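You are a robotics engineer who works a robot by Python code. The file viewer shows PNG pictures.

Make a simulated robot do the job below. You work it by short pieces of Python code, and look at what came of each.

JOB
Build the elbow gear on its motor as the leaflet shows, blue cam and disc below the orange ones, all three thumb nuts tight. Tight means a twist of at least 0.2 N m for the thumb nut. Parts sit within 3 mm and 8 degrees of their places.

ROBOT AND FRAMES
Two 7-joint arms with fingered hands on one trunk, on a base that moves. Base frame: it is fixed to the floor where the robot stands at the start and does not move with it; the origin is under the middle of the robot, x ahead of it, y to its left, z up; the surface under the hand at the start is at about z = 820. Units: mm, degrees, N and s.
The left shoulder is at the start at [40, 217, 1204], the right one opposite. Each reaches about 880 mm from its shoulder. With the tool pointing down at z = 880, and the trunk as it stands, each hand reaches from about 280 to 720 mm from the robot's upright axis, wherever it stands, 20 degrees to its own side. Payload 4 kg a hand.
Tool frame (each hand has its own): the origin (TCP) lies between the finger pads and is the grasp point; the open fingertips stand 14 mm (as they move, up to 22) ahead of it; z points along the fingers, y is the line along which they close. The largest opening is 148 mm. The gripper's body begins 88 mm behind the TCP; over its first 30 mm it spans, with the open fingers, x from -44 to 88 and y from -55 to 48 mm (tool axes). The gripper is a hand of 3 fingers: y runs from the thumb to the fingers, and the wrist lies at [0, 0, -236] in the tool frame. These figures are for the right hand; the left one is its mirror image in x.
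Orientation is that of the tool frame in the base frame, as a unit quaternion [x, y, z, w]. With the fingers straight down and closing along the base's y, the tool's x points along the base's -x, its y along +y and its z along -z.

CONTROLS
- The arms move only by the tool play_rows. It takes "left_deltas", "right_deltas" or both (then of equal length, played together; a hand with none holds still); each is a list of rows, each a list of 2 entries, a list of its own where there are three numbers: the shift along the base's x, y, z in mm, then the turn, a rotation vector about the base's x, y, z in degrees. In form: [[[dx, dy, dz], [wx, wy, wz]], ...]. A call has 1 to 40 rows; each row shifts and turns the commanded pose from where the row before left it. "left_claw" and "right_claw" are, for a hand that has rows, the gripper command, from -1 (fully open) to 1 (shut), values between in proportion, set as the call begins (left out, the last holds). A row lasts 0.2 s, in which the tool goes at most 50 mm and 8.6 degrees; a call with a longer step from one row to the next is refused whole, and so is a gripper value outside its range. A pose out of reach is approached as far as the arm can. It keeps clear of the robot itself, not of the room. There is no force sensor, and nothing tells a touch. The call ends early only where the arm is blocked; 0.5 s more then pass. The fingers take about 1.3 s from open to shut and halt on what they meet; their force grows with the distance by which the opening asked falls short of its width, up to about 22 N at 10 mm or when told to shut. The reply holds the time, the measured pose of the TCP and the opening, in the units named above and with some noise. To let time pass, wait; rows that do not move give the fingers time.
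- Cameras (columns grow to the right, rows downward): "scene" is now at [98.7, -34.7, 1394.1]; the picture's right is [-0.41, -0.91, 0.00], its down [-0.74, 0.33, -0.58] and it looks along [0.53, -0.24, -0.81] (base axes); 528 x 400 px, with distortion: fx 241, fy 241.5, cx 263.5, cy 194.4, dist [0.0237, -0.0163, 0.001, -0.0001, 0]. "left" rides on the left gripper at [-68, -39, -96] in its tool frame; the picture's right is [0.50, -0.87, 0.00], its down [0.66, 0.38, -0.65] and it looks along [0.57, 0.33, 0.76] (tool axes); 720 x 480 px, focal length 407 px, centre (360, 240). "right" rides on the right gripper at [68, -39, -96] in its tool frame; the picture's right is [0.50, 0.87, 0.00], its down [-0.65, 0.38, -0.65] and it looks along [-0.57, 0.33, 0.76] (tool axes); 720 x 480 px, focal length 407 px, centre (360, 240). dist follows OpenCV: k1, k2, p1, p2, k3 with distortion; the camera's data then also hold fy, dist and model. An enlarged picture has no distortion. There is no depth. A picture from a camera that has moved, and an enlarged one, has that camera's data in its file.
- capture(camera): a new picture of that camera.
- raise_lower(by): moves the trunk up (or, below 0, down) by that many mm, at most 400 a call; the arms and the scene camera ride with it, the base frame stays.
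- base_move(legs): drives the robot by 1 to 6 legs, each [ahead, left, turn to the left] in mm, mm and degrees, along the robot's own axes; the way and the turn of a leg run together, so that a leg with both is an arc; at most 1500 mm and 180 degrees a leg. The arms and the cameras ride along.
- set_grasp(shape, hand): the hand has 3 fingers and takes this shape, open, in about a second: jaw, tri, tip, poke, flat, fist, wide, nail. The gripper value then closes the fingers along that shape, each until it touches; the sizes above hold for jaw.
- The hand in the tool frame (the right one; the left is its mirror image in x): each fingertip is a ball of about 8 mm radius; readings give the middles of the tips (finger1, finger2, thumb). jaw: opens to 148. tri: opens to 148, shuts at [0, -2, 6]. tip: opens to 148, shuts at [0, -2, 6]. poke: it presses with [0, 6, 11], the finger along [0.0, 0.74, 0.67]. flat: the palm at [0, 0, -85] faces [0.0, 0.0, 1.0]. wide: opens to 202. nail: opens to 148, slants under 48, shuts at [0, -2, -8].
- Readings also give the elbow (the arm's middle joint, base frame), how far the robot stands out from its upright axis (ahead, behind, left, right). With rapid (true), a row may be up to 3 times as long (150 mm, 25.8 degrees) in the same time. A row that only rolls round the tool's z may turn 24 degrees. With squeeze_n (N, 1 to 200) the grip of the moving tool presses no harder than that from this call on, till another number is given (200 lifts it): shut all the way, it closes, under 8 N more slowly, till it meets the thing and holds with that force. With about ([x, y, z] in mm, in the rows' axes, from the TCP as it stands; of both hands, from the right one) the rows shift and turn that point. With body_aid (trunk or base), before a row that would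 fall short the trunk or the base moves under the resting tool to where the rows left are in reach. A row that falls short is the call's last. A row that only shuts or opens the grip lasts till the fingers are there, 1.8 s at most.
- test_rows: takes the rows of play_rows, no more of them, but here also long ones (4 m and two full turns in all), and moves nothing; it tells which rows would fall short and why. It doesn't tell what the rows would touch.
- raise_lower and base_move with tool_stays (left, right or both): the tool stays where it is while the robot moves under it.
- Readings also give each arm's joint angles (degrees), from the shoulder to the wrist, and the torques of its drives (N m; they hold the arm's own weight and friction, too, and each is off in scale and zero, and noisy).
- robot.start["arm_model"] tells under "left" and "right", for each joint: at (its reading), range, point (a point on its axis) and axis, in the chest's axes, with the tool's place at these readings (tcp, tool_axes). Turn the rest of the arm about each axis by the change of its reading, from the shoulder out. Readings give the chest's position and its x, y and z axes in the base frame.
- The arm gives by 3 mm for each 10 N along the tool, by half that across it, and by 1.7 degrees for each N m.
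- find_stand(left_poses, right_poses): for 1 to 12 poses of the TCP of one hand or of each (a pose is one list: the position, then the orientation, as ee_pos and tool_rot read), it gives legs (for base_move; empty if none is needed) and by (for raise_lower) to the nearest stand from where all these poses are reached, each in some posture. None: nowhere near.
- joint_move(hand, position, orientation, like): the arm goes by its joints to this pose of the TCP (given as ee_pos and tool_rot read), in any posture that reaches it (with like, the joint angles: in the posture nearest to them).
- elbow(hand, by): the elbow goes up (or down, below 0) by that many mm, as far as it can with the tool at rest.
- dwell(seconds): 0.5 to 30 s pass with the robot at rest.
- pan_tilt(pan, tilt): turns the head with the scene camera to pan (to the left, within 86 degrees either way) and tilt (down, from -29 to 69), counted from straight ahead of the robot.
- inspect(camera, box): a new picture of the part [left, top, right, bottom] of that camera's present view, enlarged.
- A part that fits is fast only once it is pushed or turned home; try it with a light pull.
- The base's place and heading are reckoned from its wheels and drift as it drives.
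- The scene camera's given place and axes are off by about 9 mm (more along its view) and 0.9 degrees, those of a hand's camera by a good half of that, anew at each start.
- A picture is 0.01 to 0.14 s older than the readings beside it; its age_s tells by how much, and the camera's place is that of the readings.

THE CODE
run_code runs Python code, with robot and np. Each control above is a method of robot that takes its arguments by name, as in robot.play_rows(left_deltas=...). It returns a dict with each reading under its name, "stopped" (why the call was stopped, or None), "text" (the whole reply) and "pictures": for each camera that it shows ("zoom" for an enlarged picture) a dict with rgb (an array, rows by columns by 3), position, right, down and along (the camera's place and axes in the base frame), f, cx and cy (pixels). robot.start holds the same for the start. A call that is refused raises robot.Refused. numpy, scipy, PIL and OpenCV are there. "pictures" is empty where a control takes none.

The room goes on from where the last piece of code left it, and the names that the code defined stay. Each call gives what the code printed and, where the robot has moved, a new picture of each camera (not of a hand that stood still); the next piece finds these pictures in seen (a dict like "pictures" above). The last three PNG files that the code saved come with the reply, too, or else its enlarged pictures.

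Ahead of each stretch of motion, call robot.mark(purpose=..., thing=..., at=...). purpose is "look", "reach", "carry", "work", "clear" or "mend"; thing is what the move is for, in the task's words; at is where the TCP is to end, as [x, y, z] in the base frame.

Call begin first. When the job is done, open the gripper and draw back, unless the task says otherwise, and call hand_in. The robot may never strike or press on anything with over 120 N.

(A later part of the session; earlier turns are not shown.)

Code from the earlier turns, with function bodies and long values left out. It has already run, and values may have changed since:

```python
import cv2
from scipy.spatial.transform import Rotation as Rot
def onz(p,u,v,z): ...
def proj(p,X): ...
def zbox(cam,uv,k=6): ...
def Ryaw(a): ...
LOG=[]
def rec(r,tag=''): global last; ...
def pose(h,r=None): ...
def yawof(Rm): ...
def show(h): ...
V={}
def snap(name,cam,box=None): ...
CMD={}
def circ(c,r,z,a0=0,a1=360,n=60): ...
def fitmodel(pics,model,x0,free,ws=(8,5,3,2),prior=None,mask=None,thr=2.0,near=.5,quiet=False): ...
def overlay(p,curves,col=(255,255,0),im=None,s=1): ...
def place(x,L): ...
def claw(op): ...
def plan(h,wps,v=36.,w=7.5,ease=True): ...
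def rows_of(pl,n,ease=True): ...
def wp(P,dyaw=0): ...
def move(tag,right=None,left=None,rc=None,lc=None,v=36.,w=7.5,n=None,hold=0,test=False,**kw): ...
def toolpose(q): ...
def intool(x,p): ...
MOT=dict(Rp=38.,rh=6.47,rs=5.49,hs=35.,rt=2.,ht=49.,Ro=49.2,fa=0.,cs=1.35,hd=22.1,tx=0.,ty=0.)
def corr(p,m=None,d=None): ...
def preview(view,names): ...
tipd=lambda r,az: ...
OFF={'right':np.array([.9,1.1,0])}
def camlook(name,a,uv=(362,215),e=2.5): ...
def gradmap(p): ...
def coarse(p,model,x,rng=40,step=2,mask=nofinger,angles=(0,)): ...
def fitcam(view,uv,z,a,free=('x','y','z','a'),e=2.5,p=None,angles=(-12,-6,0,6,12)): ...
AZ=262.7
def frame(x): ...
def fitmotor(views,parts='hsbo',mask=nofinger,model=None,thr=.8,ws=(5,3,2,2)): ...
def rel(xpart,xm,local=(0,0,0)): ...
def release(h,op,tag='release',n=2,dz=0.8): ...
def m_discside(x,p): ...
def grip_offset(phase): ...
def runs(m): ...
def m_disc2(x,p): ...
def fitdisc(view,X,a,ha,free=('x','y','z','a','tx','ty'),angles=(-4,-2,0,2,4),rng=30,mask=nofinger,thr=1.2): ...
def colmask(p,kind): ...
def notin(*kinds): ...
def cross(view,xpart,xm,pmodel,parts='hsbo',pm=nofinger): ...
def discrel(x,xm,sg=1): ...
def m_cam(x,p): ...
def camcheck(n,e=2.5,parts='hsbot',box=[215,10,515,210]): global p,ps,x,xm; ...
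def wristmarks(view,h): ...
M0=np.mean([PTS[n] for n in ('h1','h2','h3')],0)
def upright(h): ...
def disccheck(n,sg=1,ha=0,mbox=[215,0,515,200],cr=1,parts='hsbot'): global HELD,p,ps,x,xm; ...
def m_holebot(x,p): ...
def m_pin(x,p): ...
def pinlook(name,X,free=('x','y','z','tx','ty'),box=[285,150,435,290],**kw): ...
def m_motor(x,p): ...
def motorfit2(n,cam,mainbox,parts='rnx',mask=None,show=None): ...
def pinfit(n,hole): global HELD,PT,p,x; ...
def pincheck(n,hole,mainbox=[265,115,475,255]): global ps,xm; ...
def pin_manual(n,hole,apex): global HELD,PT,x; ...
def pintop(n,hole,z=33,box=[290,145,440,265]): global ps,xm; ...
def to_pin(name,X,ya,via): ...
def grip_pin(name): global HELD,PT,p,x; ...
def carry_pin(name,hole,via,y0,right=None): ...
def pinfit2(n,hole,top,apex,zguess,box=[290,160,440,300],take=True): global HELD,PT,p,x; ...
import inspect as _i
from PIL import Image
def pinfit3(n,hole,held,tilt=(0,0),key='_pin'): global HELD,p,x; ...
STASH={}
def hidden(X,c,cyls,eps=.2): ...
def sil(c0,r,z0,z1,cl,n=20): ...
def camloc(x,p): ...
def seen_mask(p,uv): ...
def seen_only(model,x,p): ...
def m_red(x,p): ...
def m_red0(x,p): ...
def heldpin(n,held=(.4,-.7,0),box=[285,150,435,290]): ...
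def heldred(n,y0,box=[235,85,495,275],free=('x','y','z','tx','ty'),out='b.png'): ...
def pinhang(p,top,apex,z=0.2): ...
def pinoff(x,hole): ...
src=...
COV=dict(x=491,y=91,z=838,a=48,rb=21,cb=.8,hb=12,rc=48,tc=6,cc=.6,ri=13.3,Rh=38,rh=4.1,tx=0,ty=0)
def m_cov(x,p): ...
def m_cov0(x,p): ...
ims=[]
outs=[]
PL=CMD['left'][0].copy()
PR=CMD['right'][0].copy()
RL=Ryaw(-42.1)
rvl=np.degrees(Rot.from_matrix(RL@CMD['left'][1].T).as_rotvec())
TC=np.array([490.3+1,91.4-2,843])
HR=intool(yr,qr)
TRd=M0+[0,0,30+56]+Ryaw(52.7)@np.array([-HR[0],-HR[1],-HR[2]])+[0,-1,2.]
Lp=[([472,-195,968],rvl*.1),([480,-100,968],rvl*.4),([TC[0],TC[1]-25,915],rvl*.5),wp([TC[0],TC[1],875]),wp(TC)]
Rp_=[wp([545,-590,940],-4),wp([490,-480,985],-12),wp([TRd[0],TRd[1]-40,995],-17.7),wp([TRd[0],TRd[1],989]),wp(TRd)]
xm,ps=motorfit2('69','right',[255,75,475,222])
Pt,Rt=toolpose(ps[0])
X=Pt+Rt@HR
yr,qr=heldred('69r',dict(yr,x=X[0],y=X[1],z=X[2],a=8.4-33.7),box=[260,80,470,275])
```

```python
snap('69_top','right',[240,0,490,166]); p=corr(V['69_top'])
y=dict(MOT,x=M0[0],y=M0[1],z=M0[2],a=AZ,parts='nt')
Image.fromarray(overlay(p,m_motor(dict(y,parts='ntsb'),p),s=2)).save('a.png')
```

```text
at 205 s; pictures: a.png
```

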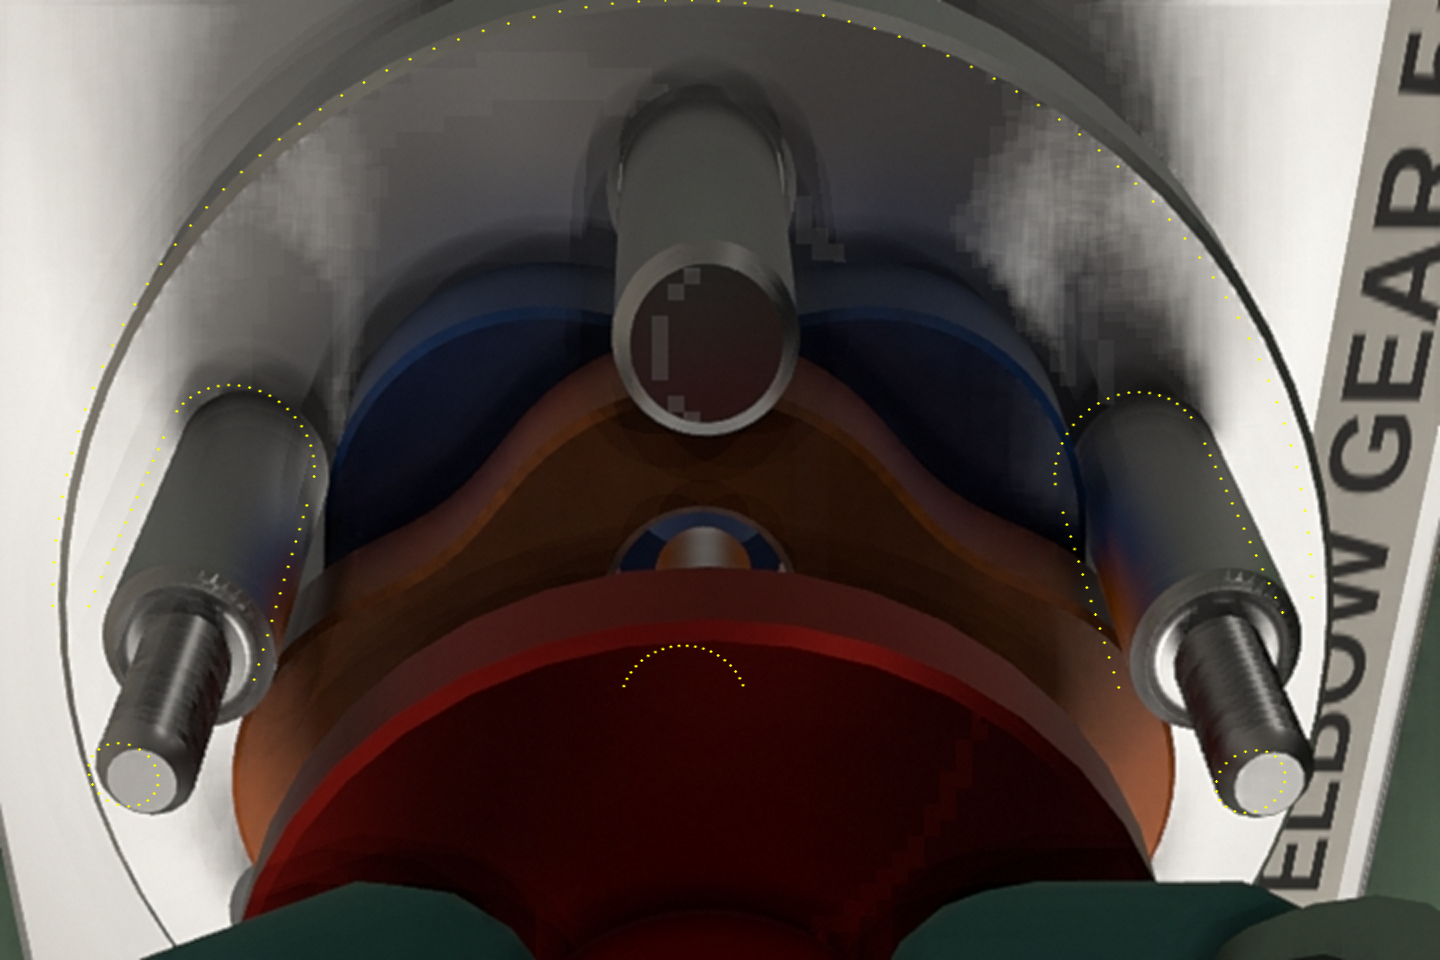

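```python
def m_mot3(x,p):
    cl,az=camloc(x,p); L=[circ((0,0),x['Ro'],0,az-100,az+100,110)]; cyls=[]
    for k in range(3):
        c=38*tipd(1,120*k+60)[:2]; a2=np.degrees(np.arctan2(cl[1]-c[1],cl[0]-c[0])); cyls+=[(*c,5.5,0,33),(*c,2.9,33,48)]
        if abs((120*k+60-az+180)%360-180)<x.get('maxaz',80): L+=[circ(c,x['rt'],x['ht'],n=40)]+sil(c,5.49,4,31,cl,20)
        c=38*tipd(1,120*k)[:2]; a2=np.degrees(np.arctan2(cl[1]-c[1],cl[0]-c[0])); cyls+=[(*c,5.5,0,31)]
        if abs((120*k-az+180)%360-180)<x.get('maxaz',80): L+=[circ(c,4.5,x['hp'],n=40),circ(c,5.5,x['hp']-1,a2-100,a2+100,24)]
    STASH['last']=(L,cl,cyls); return place(x,L)
def notred(p,uv):
    if '_mred' not in p:
        a=cv2.GaussianBlur(p['rgb'].astype(np.float32),(0,0),1.2); m=(a[...,0]>2.2*a[...,1]+6)&(a[...,1]<1.35*a[...,2]+4)
        p['_mred']=cv2.dilate(cv2.morphologyEx(m.astype(np.uint8),cv2.MORPH_OPEN,np.ones((9,9),np.uint8)),np.ones((9,9),np.uint8))>0
    m=p['_mred']; u=np.clip(np.round(uv[:,0]).astype(int),0,719); v=np.clip(np.round(uv[:,1]).astype(int),0,479); return ~m[v,u]
def motfit3(p,y0=None):
    y=y0 or dict(MOT,x=M0[0],y=M0[1],z=M0[2],a=AZ,hp=31.7); mk=lambda p,uv:seen_mask(p,uv)&notred(p,uv)
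    y=coarse(p,m_mot3,y,rng=20,step=1)
    y=fitmodel([p],m_mot3,y,['x','y','z'],ws=(6,4,3),mask=mk,thr=1,quiet=True)
    return fitmodel([p],m_mot3,y,['x','y','z','a','tx','ty'],ws=(3,2,2),mask=mk,thr=1,prior=dict(tx=(0,.12),ty=(0,.12),a=(AZ,.15)))
def redcheck(n,a0,boxes=([240,0,490,166],[260,80,470,275])):
    global xm,yr,qr,HR
    snap(n+'_top','right',boxes[0]); snap(n+'r','right',boxes[1]); p=corr(V[n+'_top']); qr=corr(V[n+'r']); xm=motfit3(p)
    Pt,Rt=toolpose(qr); X=Pt+Rt@HR; y=dict(yr,x=X[0],y=X[1],z=X[2],a=a0,pins=0,ch=1.5)
    y=fitmodel([qr],m_red,y,['x','y'],ws=(6,4),mask=seen_mask,thr=1,quiet=True)
    yr=fitmodel([qr,p],m_red,y,['x','y','z','tx','ty'],ws=(4,3,2),mask=seen_mask,thr=1,prior=dict(tx=(0,2),ty=(0,2))); HR=intool(yr,qr)
    d,a,t=rel(yr,xm,(0,0,-56)); print('in tool',HR,'pins foot',d,'top',rel(yr,xm)[0],'a',a%72,'tilt',t)
    Image.fromarray(overlay(p,seen_only(m_mot3,xm,p)+seen_only(m_red,dict(yr,pins=1),p),s=2)).save('a.png'); return d,t
d,t=redcheck('70',8.4-33.83)
```

```text
x=471.03(0.02) y=-180.74(0.02) z=881.83(0.07) a=262.91(0.03) tx=0.03(0.04) ty=-0.05(0.03) | rms 0.36 n 320/334
x=470.68(0.02) y=-182.90(0.07) z=966.38(0.10) tx=-0.97(0.09) ty=-0.02(0.06) | rms 0.38 n 400/760
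in tool [-0.62  0.73 -8.48] pins foot [-0.31 -3.09 28.57] top [-0.28 -2.11 84.56] a 46.35748149526802 tilt [-1.01  0.03]
at 205 s; pictures: a.png
```

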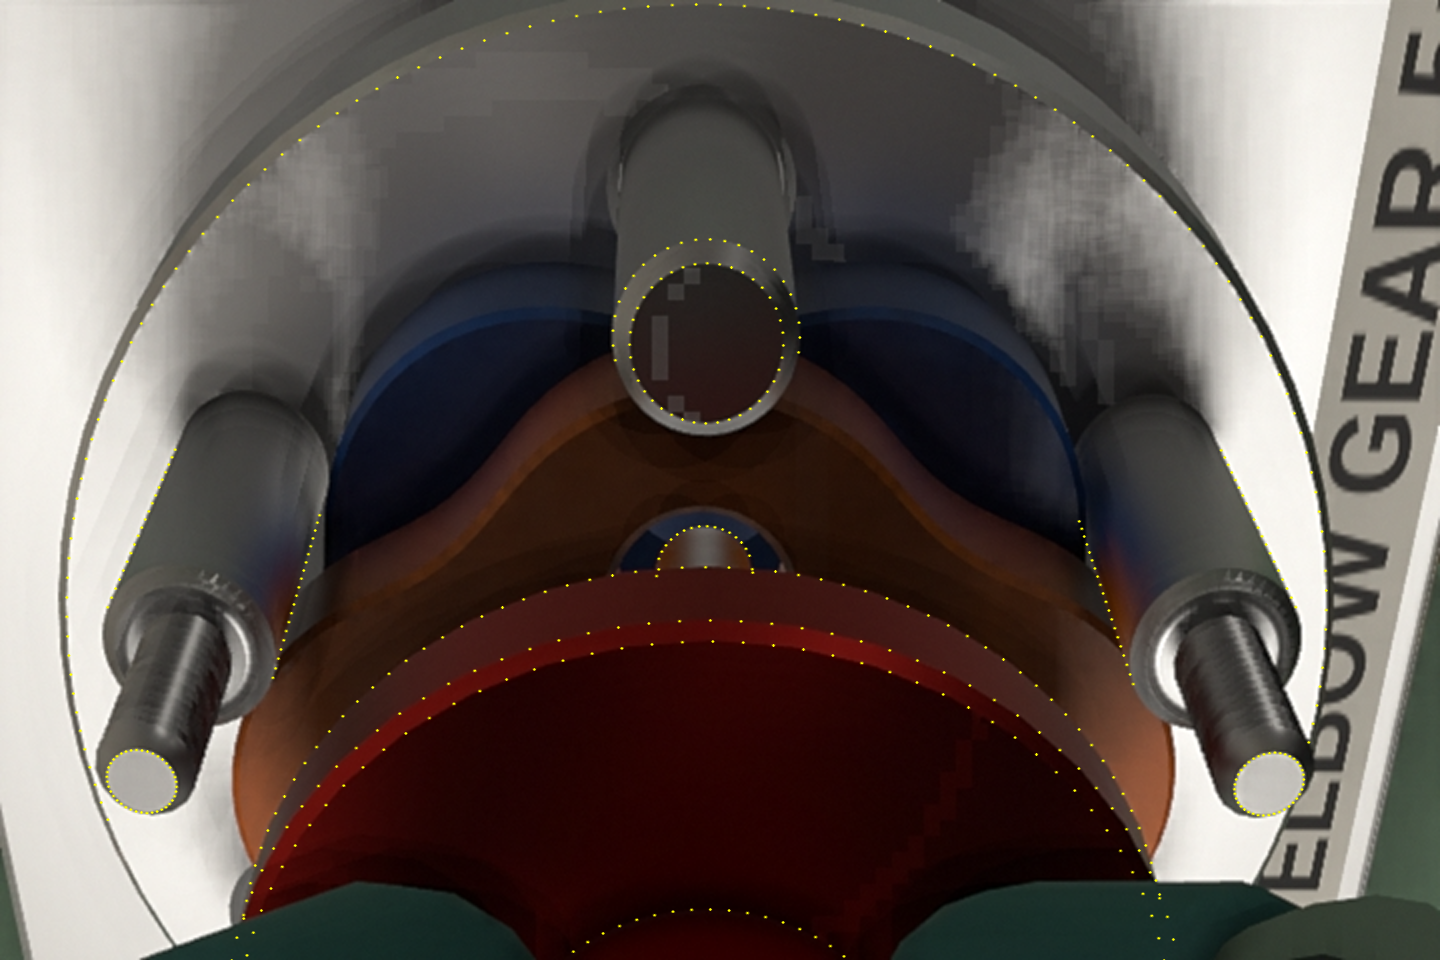

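```python
def covlook(n,y0,box=[215,65,505,305],rng=20,out='b.png'):
    snap(n,'left',box); p=corr(V[n]); y=coarse(p,m_cov,y0,rng=rng,step=1)
    y=fitmodel([p],m_cov,y,['x','y','a'],ws=(6,4),mask=seen_mask,thr=.8,quiet=True)
    y=fitmodel([p],m_cov,y,['x','y','z','a','tx','ty'],ws=(4,3,2),mask=seen_mask,thr=.7,prior=dict(tx=(0,1.5),ty=(0,1.5)))
    print('cover in tool',intool(y,p)); Image.fromarray(overlay(p,seen_only(m_cov,y,p),s=2)).save(out); return y,p
yc,pc=covlook('70l',COV)
print(OFF)
```

```text
x=489.78(0.03) y=91.51(0.04) z=838.79(0.07) a=47.81(0.07) tx=0.05(0.08) ty=-0.08(0.07) | rms 0.51 n 384/450
cover in tool [2.37 1.49 5.8 ]
{'right': array([0.3, 0.5, 0. ]), 'left': array([0., 0., 0.])}
at 205 s; pictures: b.png
```

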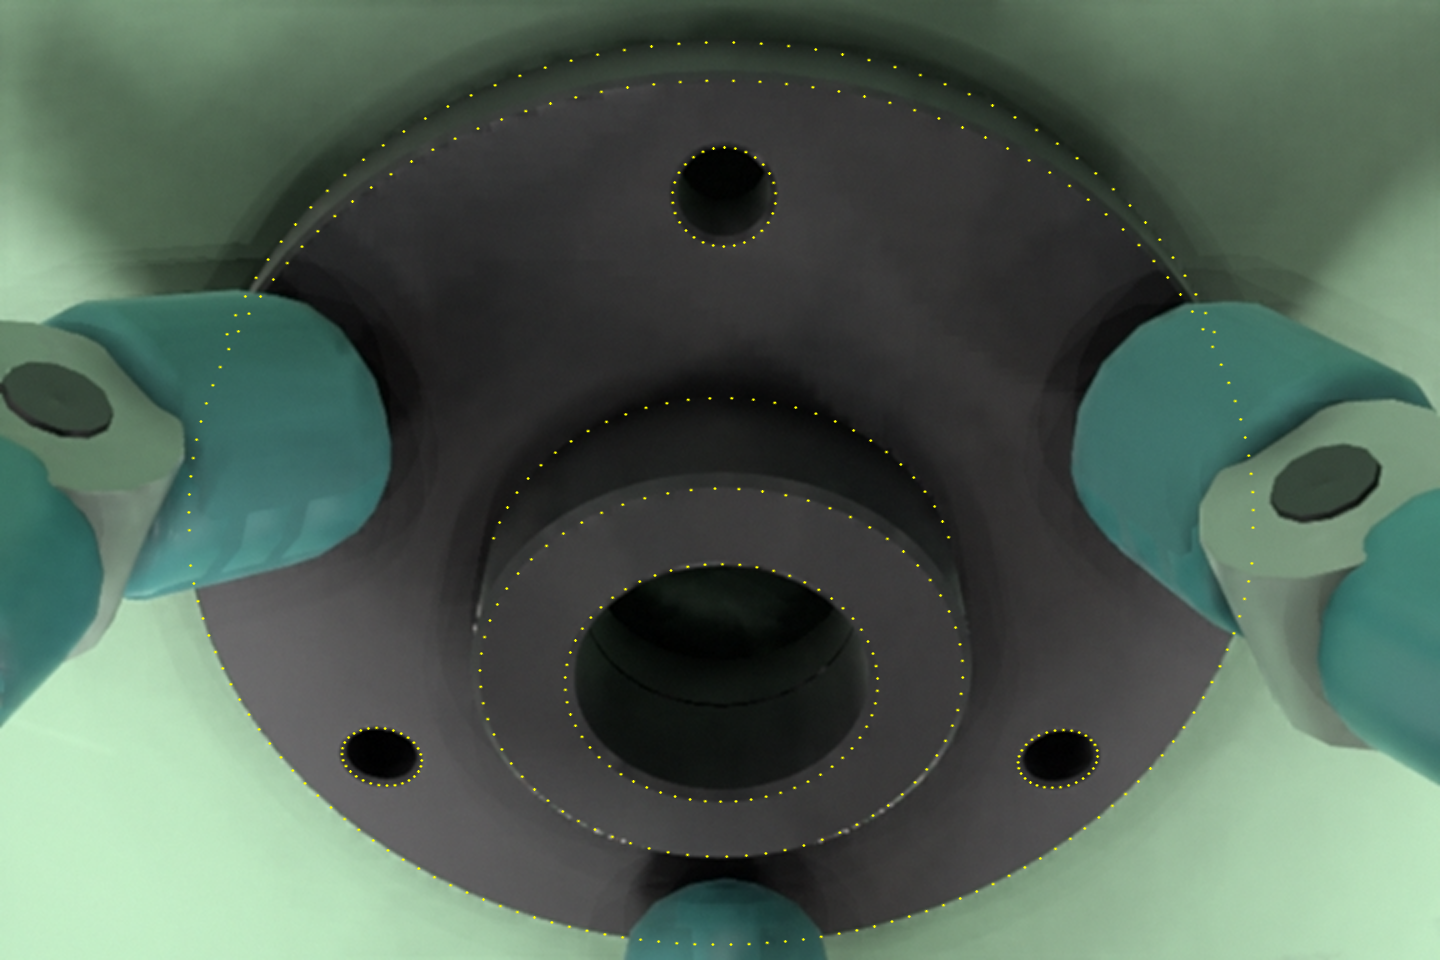

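```python
Pt,Rt=toolpose(pc); e=Rt@(intool(yc,pc)-[0,0,3.2]); e[:2]*=.8; print(e)
PR=CMD['right'][0].copy(); PL=CMD['left'][0].copy()
Rp_=[(PR+[0.3,2.9,-3],[0.8,0,0.3]),wp(PR+[0.3,2.9,-13.5])]
Lp=[wp(PL+e),wp(PL+e+[0,0,-0.001])]
# left settles in the first row, then holds
plR=plan('right',Rp_,v=3,w=7.5); rowsR=rows_of(plR,6)+[[[0,0,0],[0,0,0]]]*3
rowsL=[[list(map(float,e)),[0,0,0]]]+[[[0,0,0],[0,0,0]]]*8
def rawmove(tag,rows,**kw):
    r=rec(robot.play_rows(**{h+'_deltas':v for h,v in rows.items()},**kw),tag)
    for h,v in rows.items():
        P,Rm=CMD[h]
        for d_,w_ in v: P=P+np.array(d_); Rm=Rot.from_rotvec(np.radians(w_)).as_matrix()@Rm
        CMD[h]=[P,Rm]; show(h); Pm,_=pose(h); print('   cmd',P,'yaw %.2f'%yawof(Rm),'err',Pm-P,'tips',r[h+'_fingertips'],'tq',r[h+'_joint torques'])
    LOG[-1][1]['cmd']={h:[c.copy() for c in CMD[h]] for h in CMD}
    extra=[l for l in r['text'].split('\n') if not l.startswith(('clock','left_','right_','trunk travel','robot x','stands','chest','head'))]
    if extra: print(extra)
    return r
rawmove('red into orange',dict(right=rowsR,left=rowsL),left_claw=1,squeeze_n=7)
d,t=redcheck('71',8.4-33.53,boxes=([235,20,495,193],[260,80,470,275]))
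yc,pc=covlook('71l',yc)
```

```text
[-0.61  2.16 -2.59]
right [ 473.1 -180.   945.8] yaw 53.13 z axis [-0.1   0.72] open 19.2 q [78.9, 5.5, -81.5, 107.5, -141.8, 123.7, 86.9] elbow [455.3, -461.2, 1139.7] t 206.7
   cmd [ 472.67 -179.89  947.22] yaw 53.00 err [ 0.43 -0.11 -1.42] tips [[12.8, 7.1, 4.7], [-13.0, 7.2, 5.0], [0.3, -14.8, 5.6]] tq [20.27, -1.51, 4.32, 1.32, 0.01, 0.0, 0.02]
left [489.9  91.6 843.4] yaw -42.20 z axis [-0.09  0.4 ] open 37.5 q [89.3, 65.6, -115.5, 124.2, -129.4, 81.8, -86.3] elbow [369.9, 316.5, 1188.3] t 206.7
   cmd [490.69  91.56 840.41] yaw -42.10 err [-0.79  0.04  2.99] tips [[-21.7, 12.8, 5.0], [22.0, 12.8, 6.5], [0.7, -25.9, 6.6]] tq [11.67, -0.51, 5.8, 0.79, -0.04, -0.09, -0.08]
["left joints allow a turn about the tool's z of: [90.0, -290.0]", "right joints allow a turn about the tool's z of: [100.0, -280.0]"]
x=472.30(0.02) y=-179.67(0.03) z=882.39(0.08) a=262.70(0.04) tx=-0.13(0.06) ty=-0.02(0.04) | rms 0.52 n 243/334
x=473.73(0.03) y=-180.23(0.07) z=953.78(0.10) tx=1.07(0.09) ty=0.79(0.06) | rms 0.37 n 414/760
in tool [-0.48 -0.54 -7.26] pins foot [ 0.67  0.45 15.41] top [ 1.46 -0.72 71.4 ] a 46.87375011083839 tilt [1.2  0.81]
x=488.82(0.04) y=92.76(0.05) z=839.89(0.08) a=47.98(0.09) tx=-0.24(0.09) ty=-0.09(0.09) | rms 0.59 n 322/450
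cover in tool [ 0.76 -0.14  4.62]
at 207 s; pictures: scene, right, left, a.png, b.png
```

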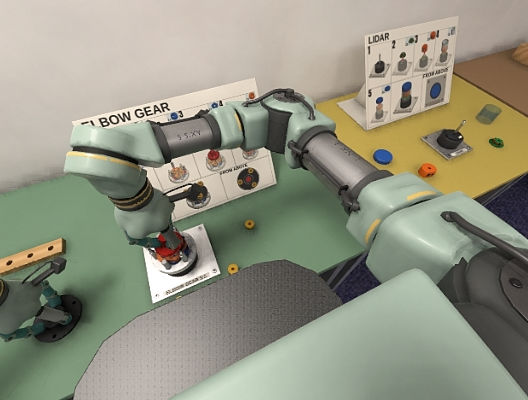

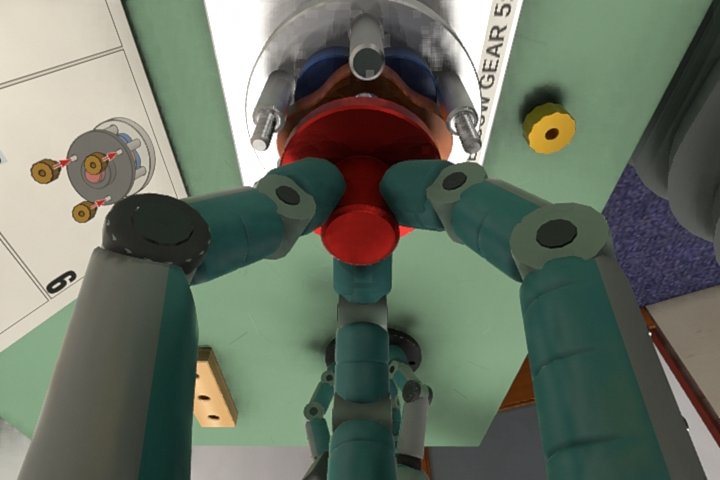

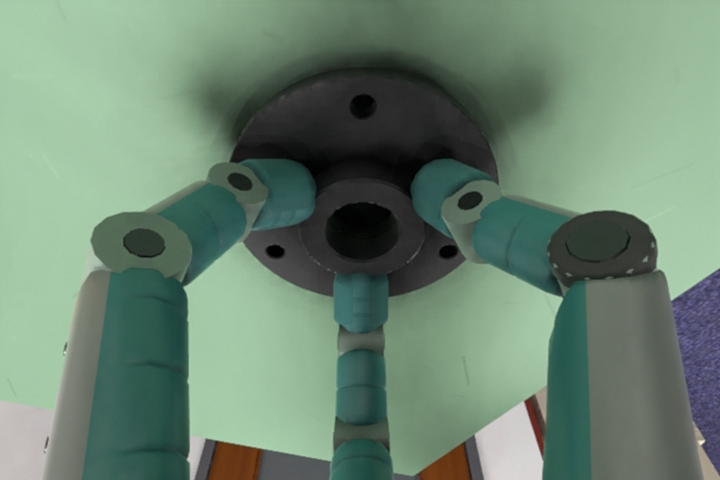

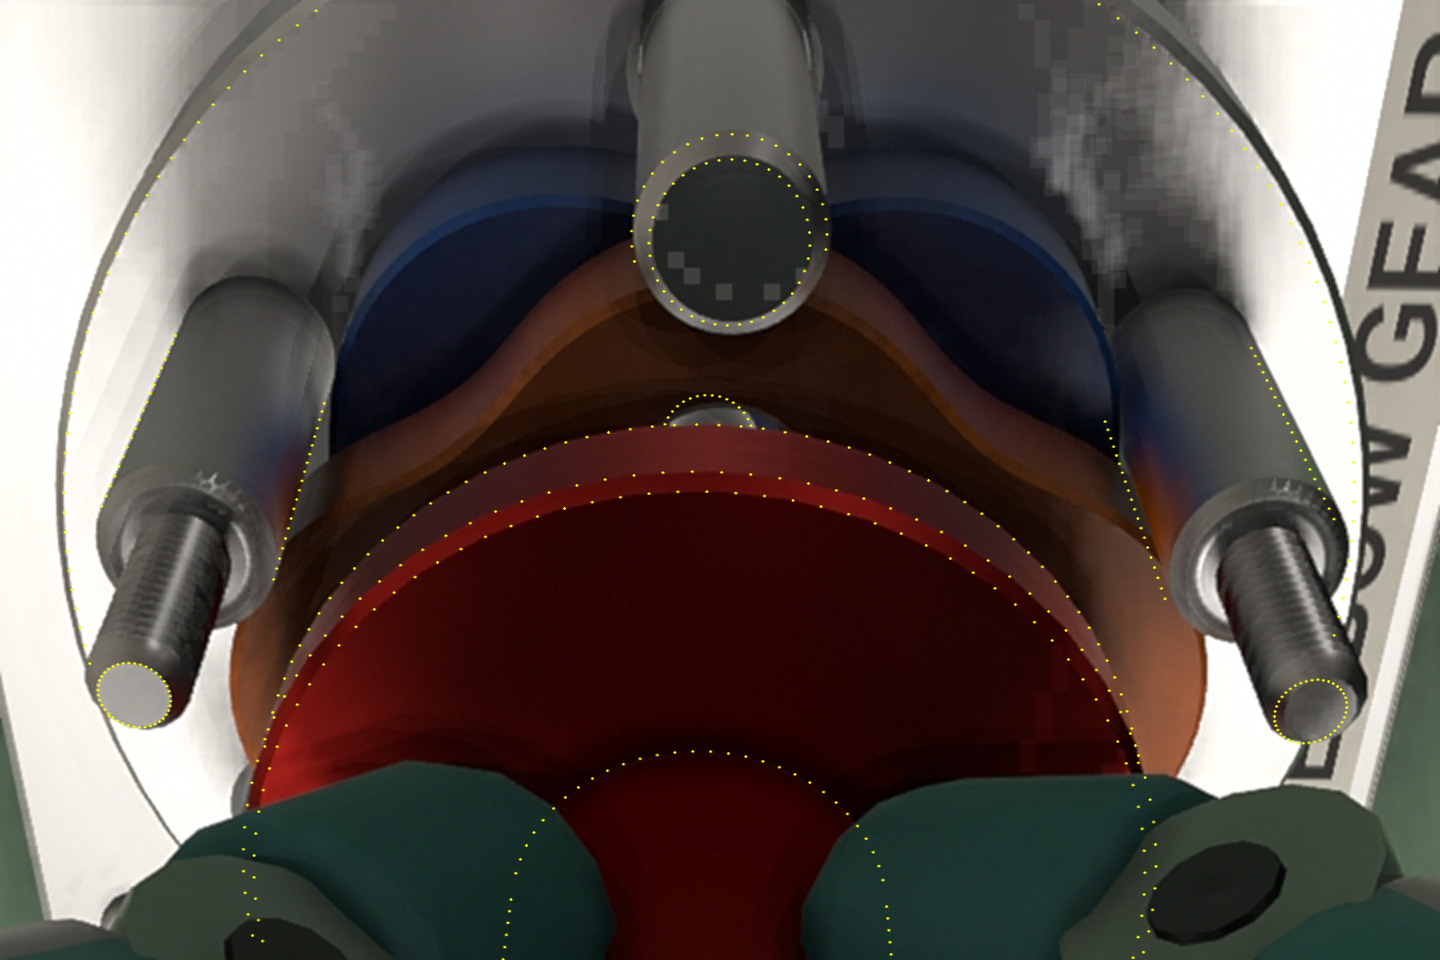

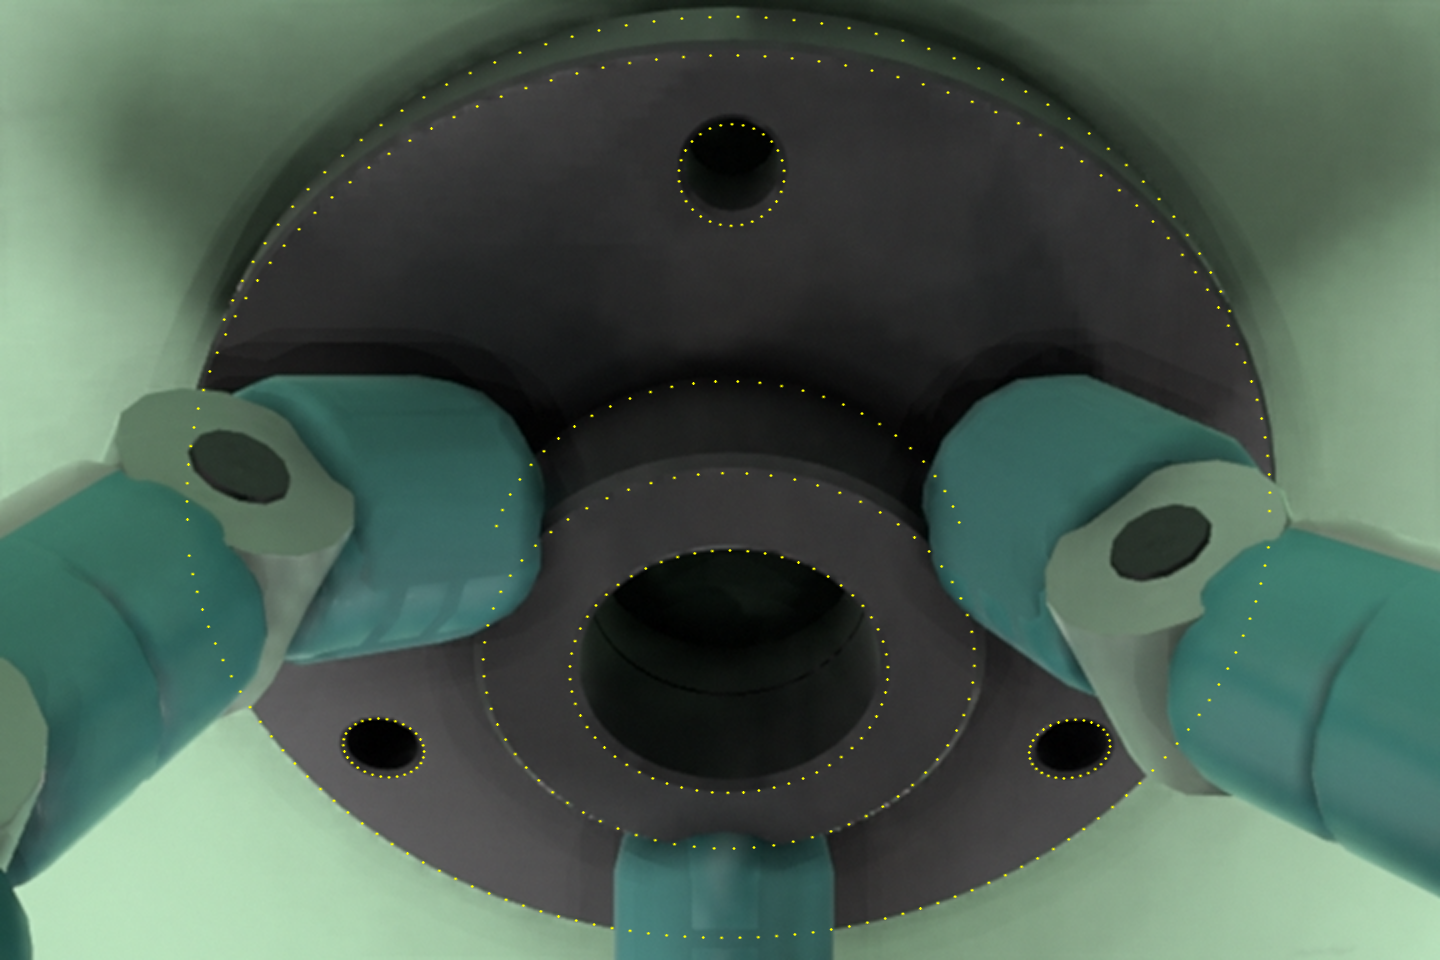

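```python
PR=CMD['right'][0].copy()
move('red home',right=[(PR+[-1.1,0.35,-2.5],[-0.9,-0.6,0]),wp(PR+[-1.1,0.35,-12.0])],v=2.6)
d,t=redcheck('72',8.4-33.53,boxes=([220,0,510,193],[260,80,470,275]))
Image.fromarray(snap('72s','scene',zbox('scene',(170,250)))['rgb']).save('c.png')
```

```text
right [ 471.8 -179.7  933.6] yaw 53.08 z axis [ 0.2  -0.15] open 19.2 q [78.1, 5.1, -82.9, 107.3, -142.8, 123.2, 87.4] elbow [451.8, -457.7, 1133.8] t 208.7
   cmd [ 471.57 -179.54  935.22] yaw 53.00 err [ 0.23 -0.16 -1.62] tips [[10.8, 6.8, 4.1], [-12.7, 7.1, 4.2], [0.7, -16.0, 5.5]]
["right joints allow a turn about the tool's z of: [100.0, -280.0]"]
x=471.49(0.02) y=-181.59(0.02) z=881.76(0.07) a=262.88(0.03) tx=-0.04(0.04) ty=-0.01(0.04) | rms 0.35 n 298/334
x=472.25(0.03) y=-181.21(0.10) z=940.23(0.16) tx=0.54(0.13) ty=0.54(0.09) | rms 0.63 n 339/760
in tool [-0.56 -1.13 -7.02] pins foot [0.23 0.91 2.48] top [ 0.77  0.35 58.48] a 46.68918362786462 tilt [0.58 0.55]
at 209 s; pictures: scene, right, a.png, c.png
```

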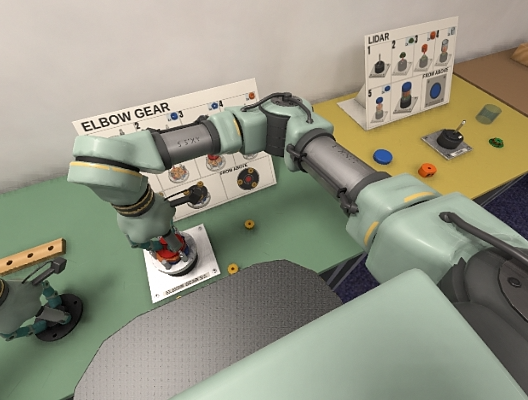

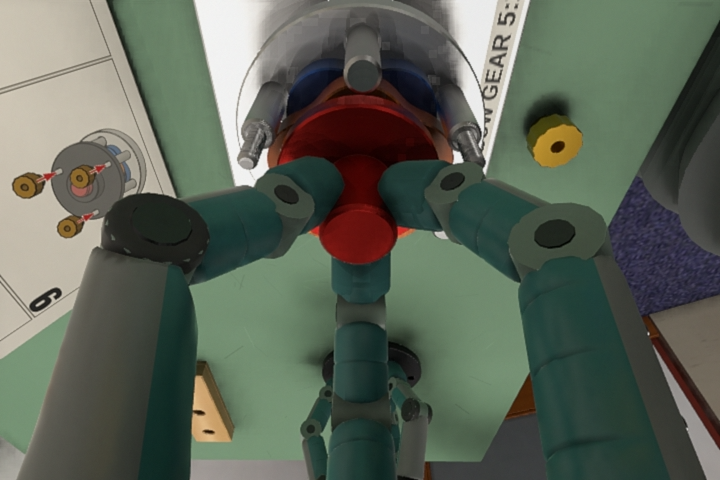

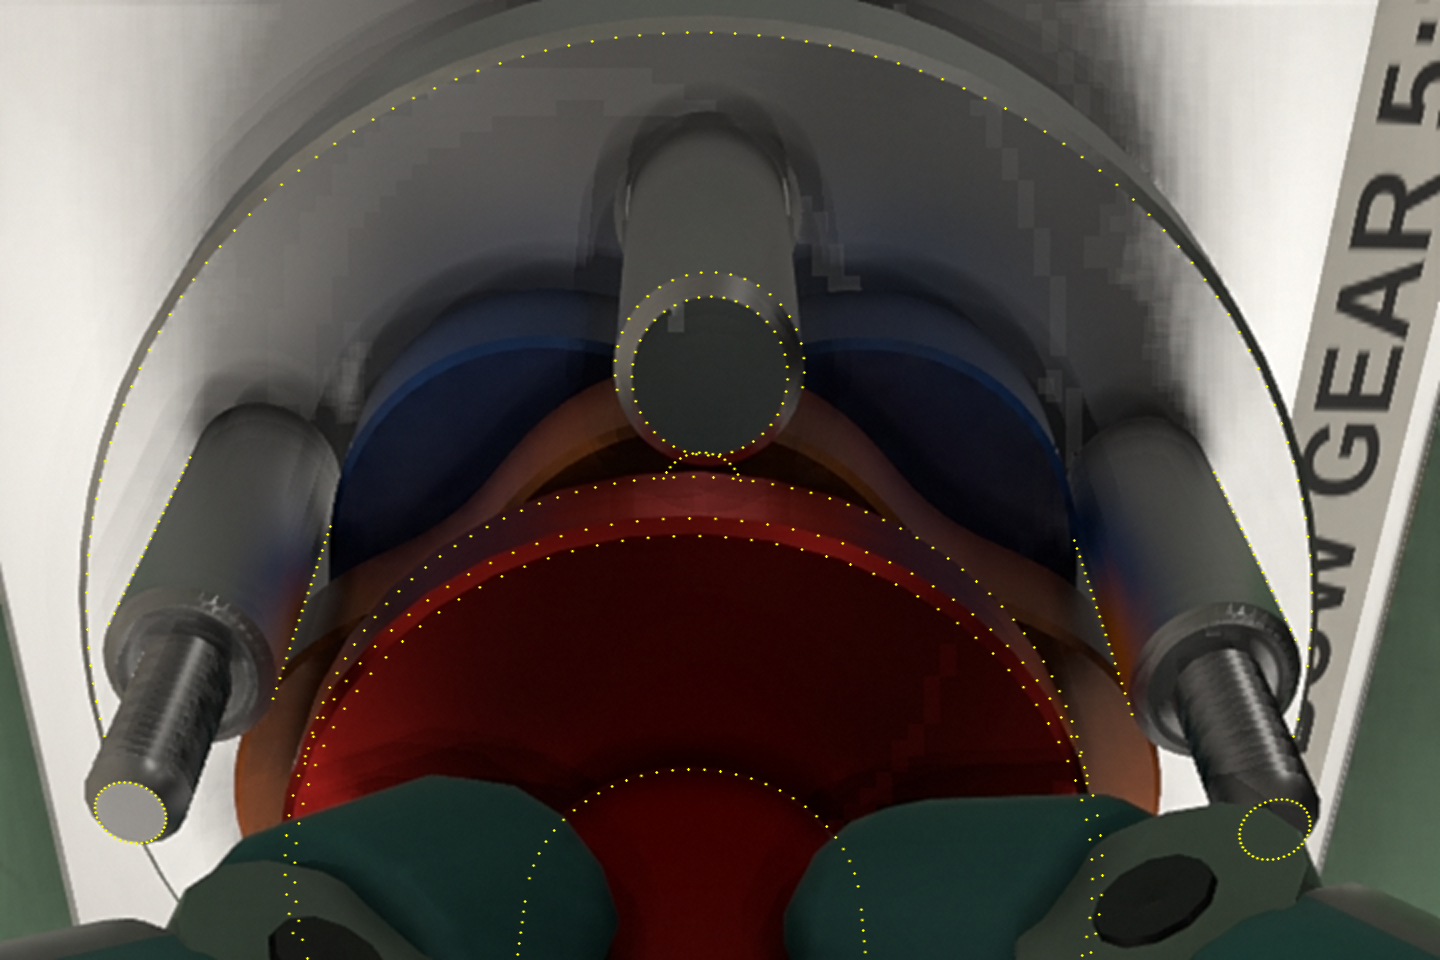

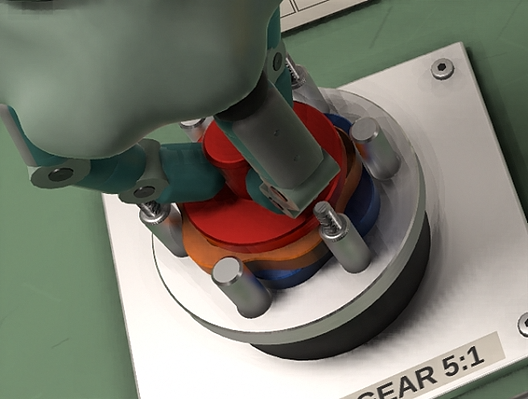

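```python
snap('72_n2','right',zbox('right',(553,140))); snap('72s_n2','scene',zbox('scene',(232,269))); snap('72s_n3','scene',zbox('scene',(250,225)))
ks=['72_n2','72s_n2','72s_n3','0r_nut','1r_nut','2r_nut','6r_n1','0l_nut','1s_nut']
ims=[cv2.resize(V[k]['rgb'],(540,360)) for k in ks]
for k in ks: print(k,V[k]['position'],V[k]['f'])
Image.fromarray(np.vstack([np.hstack(ims[i:i+3]) for i in (0,3,6)])).save('a.png')
```

```text
72_n2 [ 461.4 -258.6 1029.5] 2443.6
72s_n2 [ 178.8 -231.5 1394.7] 1451.0
72s_n3 [ 178.8 -231.5 1394.7] 1446.8
0r_nut [ 297.2 -412.4 1283.5] 1954.9
1r_nut [ 292.8 -555.8 1284. ] 1827.0
2r_nut [ 498.6 -616.  1045.4] 1629.1
6r_n1 [ 479.8 -104.8 1052.7] 2443.6
0l_nut [ 584.7   25.3 1240.9] 2443.6
1s_nut [ 162.3 -150.9 1394.3] 1113.2
at 209 s; pictures: a.png
```

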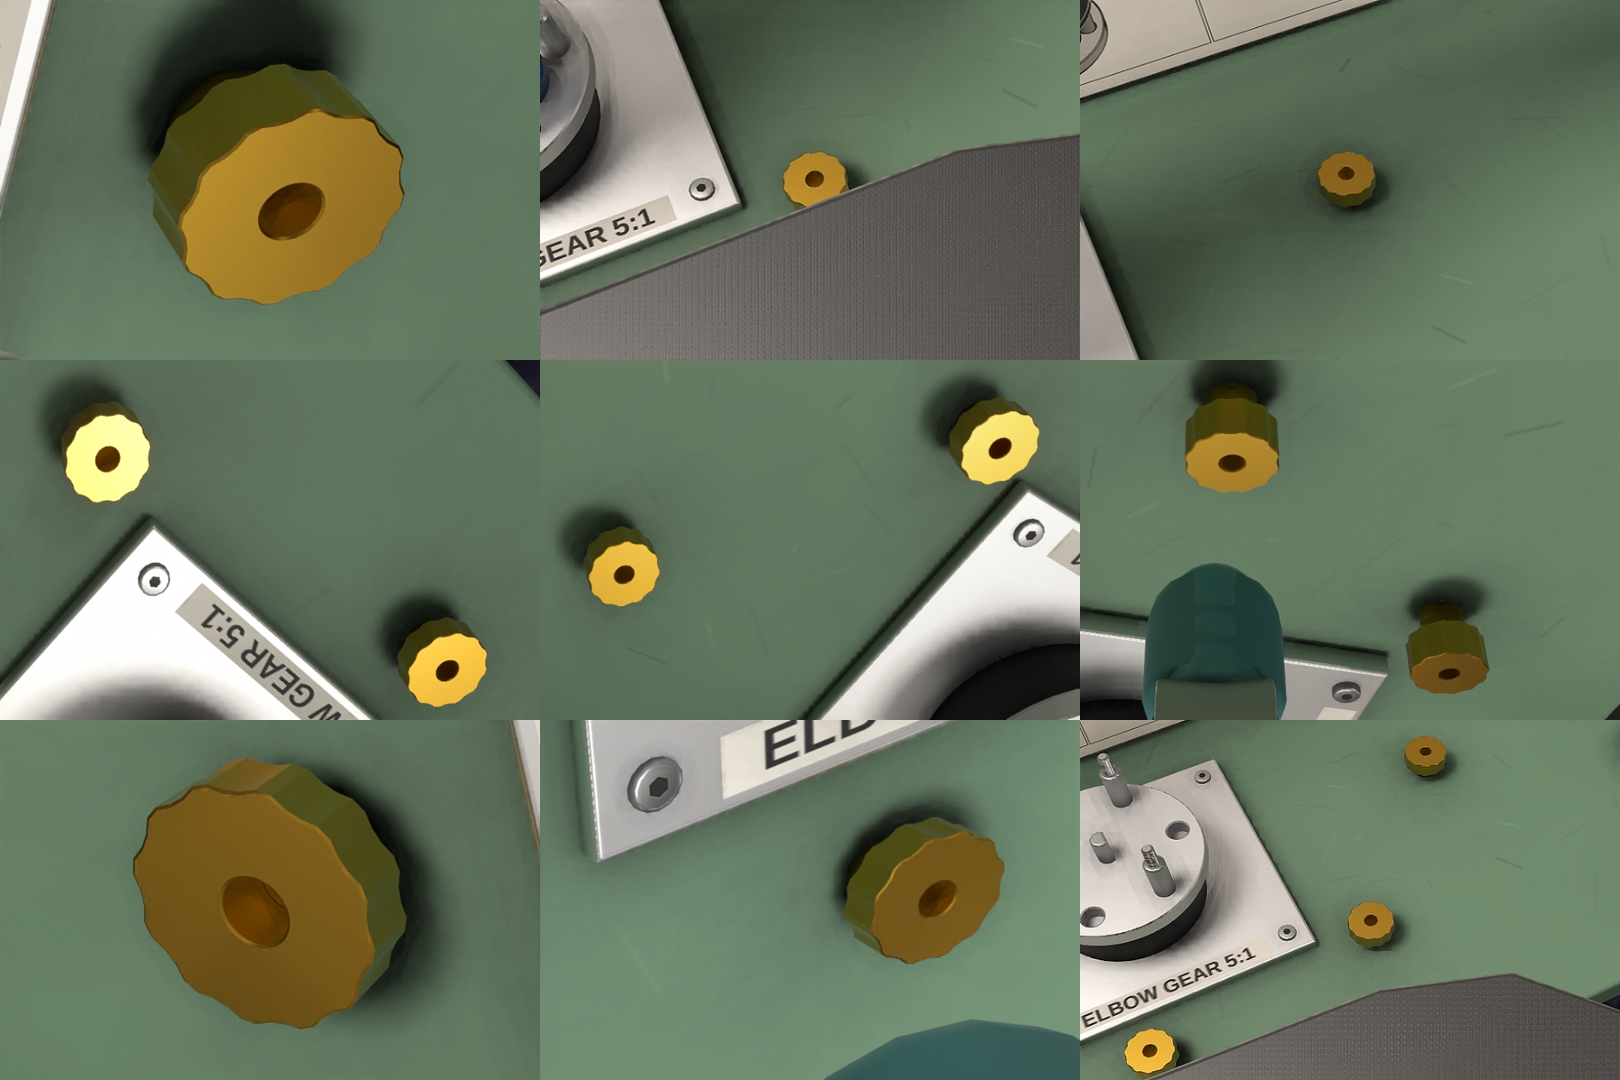

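```python
NUT=dict(x=377,y=-279,z=843,a=0,R=11.9,am=.4,hh=12,rc=6.5,hc=11,ri=3.4,tx=0,ty=0,col=1)
def flute(x,z,a0=0,a1=360,n=144,dr=0):
    a=np.radians(np.linspace(a0,a1,n,endpoint=(a1-a0)<360)); r=x['R']+dr+x['am']*np.cos(12*a); return np.stack([r*np.cos(a),r*np.sin(a),np.full(n,z)],1)
def m_nut(x,p):
    cl,az=camloc(x,p); zb=-x['hh']; z0=zb-x['hc']
    L=[flute(x,0,dr=-.15),circ((0,0),x['ri'],0,n=40),flute(x,zb+.3,az-70,az+70,50)]
    if x['col']: L+=sil((0,0),x['rc'],zb-.5,z0+1,cl,20)+[circ((0,0),x['rc'],z0+.4,az-70,az+70,24)]
    STASH['last']=(L,cl,[(0,0,x['R']-.4,zb+.4,-.2)]); return place(x,L)
def m_nut0(x,p): return m_nut(dict(x,z=820+x['hh']+x['hc']),p)
NP={'n1':(374,-147),'n2':(377,-279),'n3':(460.5,-372)}
ims=[];outs=[]
for k,nn in [('72_n2','n2'),('2r_nut','n3'),('2r_nut','n2'),('6r_n1','n1'),('72s_n3','n3'),('0l_nut','n1')]:
    p=corr(V[k]); y=dict(NUT,x=NP[nn][0],y=NP[nn][1],col=int(k=='2r_nut')); y=coarse(p,m_nut0,y,rng=30,mask=None,angles=range(0,30,5))
    y=fitmodel([p],m_nut0,y,['x','y','a','R'],ws=(8,6),mask=seen_mask,thr=1,quiet=True)
    y=fitmodel([p],m_nut0,y,['x','y','a','R','am','hh','ri']+(['rc','hc'] if y['col'] else []),ws=(8,5,4,3,2),mask=seen_mask,thr=.8,prior=dict(hh=(12,3),hc=(11,3)))
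    outs.append(y); im=overlay(p,seen_only(m_nut0,y,p),s=3); c=((proj(p,np.array([y['x'],y['y'],834]))[0])*3).astype(int); w=int(3*22*p['f']/np.linalg.norm(p['position']-[y['x'],y['y'],834]))
    im=np.pad(im,((w,w),(w,w),(0,0)))[c[1]:c[1]+2*w,c[0]:c[0]+2*w]; ims.append(cv2.resize(im,(500,500),interpolation=cv2.INTER_AREA))
Image.fromarray(np.vstack([np.hstack(ims[:3]),np.hstack(ims[3:])])).save('a.png')
```

```text
numpy/_core/fromnumeric.py:3860: RuntimeWarning: Mean of empty slice.
  return _methods._mean(a, axis=axis, dtype=dtype,
numpy/_core/_methods.py:144: RuntimeWarning: invalid value encountered in scalar divide
  ret = ret.dtype.type(ret / rcount)
x=378.84(0.00) y=-280.20(0.00) a=0.00(0.00) R=11.90(0.00) am=0.40(0.00) hh=12.00(0.00) ri=3.40(0.00) | rms 0.00 n 2/234
Traceback (most recent call last):
  File "code128", line 17, in <module>
    im=np.pad(im,((w,w),(w,w),(0,0)))[c[1]:c[1]+2*w,c[0]:c[0]+2*w]; ims.append(cv2.resize(im,(500,500),interpolation=cv2.INTER_AREA))
                                                                               ~~~~~~~~~~^^^^^^^^^^^^^^^^^^^^^^^^^^^^^^^^^^^^^^^^^^^
cv2.error: OpenCV(4.12.0) /io/opencv/modules/imgproc/src/resize.cpp:4208: error: (-215:Assertion failed) !ssize.empty() in function 'resize'
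at 209 s; pictures: none, as the robot has not moved
```

```python
px={'72_n2':[(292,211)],'72s_n2':[(814-540,179)],'72s_n3':[(1346-1080,173)],'0r_nut':[(107,459-360),(447,671-360)],'1r_nut':[(624-540,574-360),(1000-540,448-360)],'2r_nut':[(1232-1080,463-360),(1449-1080,674-360)],'6r_n1':[(255,911-720)],'0l_nut':[(937-540,898-720)],'1s_nut':[(1425-1080,751-720),(1370-1080,920-720),(1149-1080,1050-720)]}
for k,L in px.items():
    p=corr(V[k]); H,W=p['rgb'].shape[:2]
    for u,v in L: print(k,onz(p,(u+.5)*W/540-.5,(v+.5)*H/360-.5,843),onz(p,(u+.5)*W/540-.5,(v+.5)*H/360-.5,848))
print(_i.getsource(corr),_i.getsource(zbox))
```

```text
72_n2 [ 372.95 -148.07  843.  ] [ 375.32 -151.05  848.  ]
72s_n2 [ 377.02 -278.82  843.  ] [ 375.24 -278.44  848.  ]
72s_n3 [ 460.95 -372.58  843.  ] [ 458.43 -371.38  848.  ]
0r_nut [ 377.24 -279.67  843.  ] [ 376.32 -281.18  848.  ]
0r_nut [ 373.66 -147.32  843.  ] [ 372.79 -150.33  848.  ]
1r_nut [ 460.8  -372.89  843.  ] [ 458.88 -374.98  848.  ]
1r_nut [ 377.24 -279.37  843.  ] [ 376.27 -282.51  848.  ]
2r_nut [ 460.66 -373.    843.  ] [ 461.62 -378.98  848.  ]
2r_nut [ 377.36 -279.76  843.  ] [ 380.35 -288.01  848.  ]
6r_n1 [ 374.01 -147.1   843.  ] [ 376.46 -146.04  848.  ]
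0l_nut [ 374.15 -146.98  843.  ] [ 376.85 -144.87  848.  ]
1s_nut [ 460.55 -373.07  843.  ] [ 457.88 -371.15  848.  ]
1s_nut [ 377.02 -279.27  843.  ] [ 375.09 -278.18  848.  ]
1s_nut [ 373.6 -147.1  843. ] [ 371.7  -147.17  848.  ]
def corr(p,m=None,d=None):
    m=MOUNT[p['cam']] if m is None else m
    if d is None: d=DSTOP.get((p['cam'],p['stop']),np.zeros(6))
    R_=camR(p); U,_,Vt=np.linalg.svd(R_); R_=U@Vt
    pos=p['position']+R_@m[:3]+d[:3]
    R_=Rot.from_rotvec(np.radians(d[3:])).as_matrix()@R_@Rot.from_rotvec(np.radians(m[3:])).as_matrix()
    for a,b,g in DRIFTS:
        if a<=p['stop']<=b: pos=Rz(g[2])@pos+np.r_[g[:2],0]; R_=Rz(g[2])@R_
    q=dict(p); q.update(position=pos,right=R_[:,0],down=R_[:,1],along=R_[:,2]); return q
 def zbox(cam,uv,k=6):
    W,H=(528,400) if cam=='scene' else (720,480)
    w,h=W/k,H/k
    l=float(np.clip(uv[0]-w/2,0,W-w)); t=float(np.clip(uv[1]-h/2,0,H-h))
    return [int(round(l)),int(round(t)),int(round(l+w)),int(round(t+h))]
at 209 s; pictures: none, as the robot has not moved
```

```python
NP={'n1':(373.9,-147.1),'n2':(377.2,-279.4),'n3':(460.7,-372.9)}
def crop(p,curves,X,half=22,size=500):
    im=overlay(p,curves,s=3); c=((proj(p,np.array(X))[0])*3).astype(int); w=int(3*half*p['f']/np.linalg.norm(p['position']-X))
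    im=np.pad(im,((w,w),(w,w),(0,0)))[c[1]:c[1]+2*w,c[0]:c[0]+2*w]; return cv2.resize(im,(size,size),interpolation=cv2.INTER_AREA)
ims=[];outs=[]
for k,nn in [('72_n2','n1'),('2r_nut','n3'),('2r_nut','n2'),('6r_n1','n1'),('72s_n3','n3'),('0l_nut','n1')]:
    p=corr(V[k]); y=dict(NUT,x=NP[nn][0],y=NP[nn][1],col=int(k=='2r_nut')); y=coarse(p,m_nut0,y,rng=20,mask=None,angles=range(0,30,5))
    y=fitmodel([p],m_nut0,y,['x','y','a','R'],ws=(8,6),mask=seen_mask,thr=1,quiet=True)
    y=fitmodel([p],m_nut0,y,['x','y','a','R','am','hh','ri']+(['rc','hc'] if y['col'] else []),ws=(8,5,4,3,2),mask=seen_mask,thr=.8,prior=dict(hh=(12,3),hc=(11,3)))
    outs.append(y); ims.append(crop(p,seen_only(m_nut0,y,p),[y['x'],y['y'],834]))
Image.fromarray(np.vstack([np.hstack(ims[:3]),np.hstack(ims[3:])])).save('a.png')
```

```text
x=373.16(0.02) y=-148.20(0.02) a=0.04(0.17) R=12.00(0.01) am=0.34(0.01) hh=12.29(0.04) ri=3.66(0.01) | rms 0.32 n 236/234
x=460.67(0.03) y=-372.64(0.15) a=25.02(0.48) R=12.06(0.02) am=0.30(0.03) hh=12.12(0.06) ri=3.53(0.04) rc=7.03(0.10) hc=10.54(0.14) | rms 0.29 n 268/298
x=377.33(0.06) y=-279.82(0.17) a=19.80(0.74) R=12.30(0.03) am=0.28(0.04) hh=11.56(0.07) ri=3.26(0.07) rc=6.61(0.09) hc=11.17(0.12) | rms 0.37 n 277/298
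x=373.70(0.02) y=-147.24(0.01) a=-0.01(0.15) R=12.30(0.01) am=0.34(0.01) hh=11.37(0.05) ri=3.40(0.02) | rms 0.40 n 233/234
x=461.10(0.10) y=-372.61(0.06) a=-5.22(1.02) R=12.20(0.05) am=0.26(0.05) hh=11.62(0.22) ri=3.46(0.08) | rms 0.21 n 236/234
x=373.83(0.03) y=-147.04(0.03) a=-0.01(0.26) R=12.30(0.01) am=0.33(0.02) hh=11.49(0.07) ri=3.38(0.03) | rms 0.30 n 234/234
at 209 s; pictures: a.png
```

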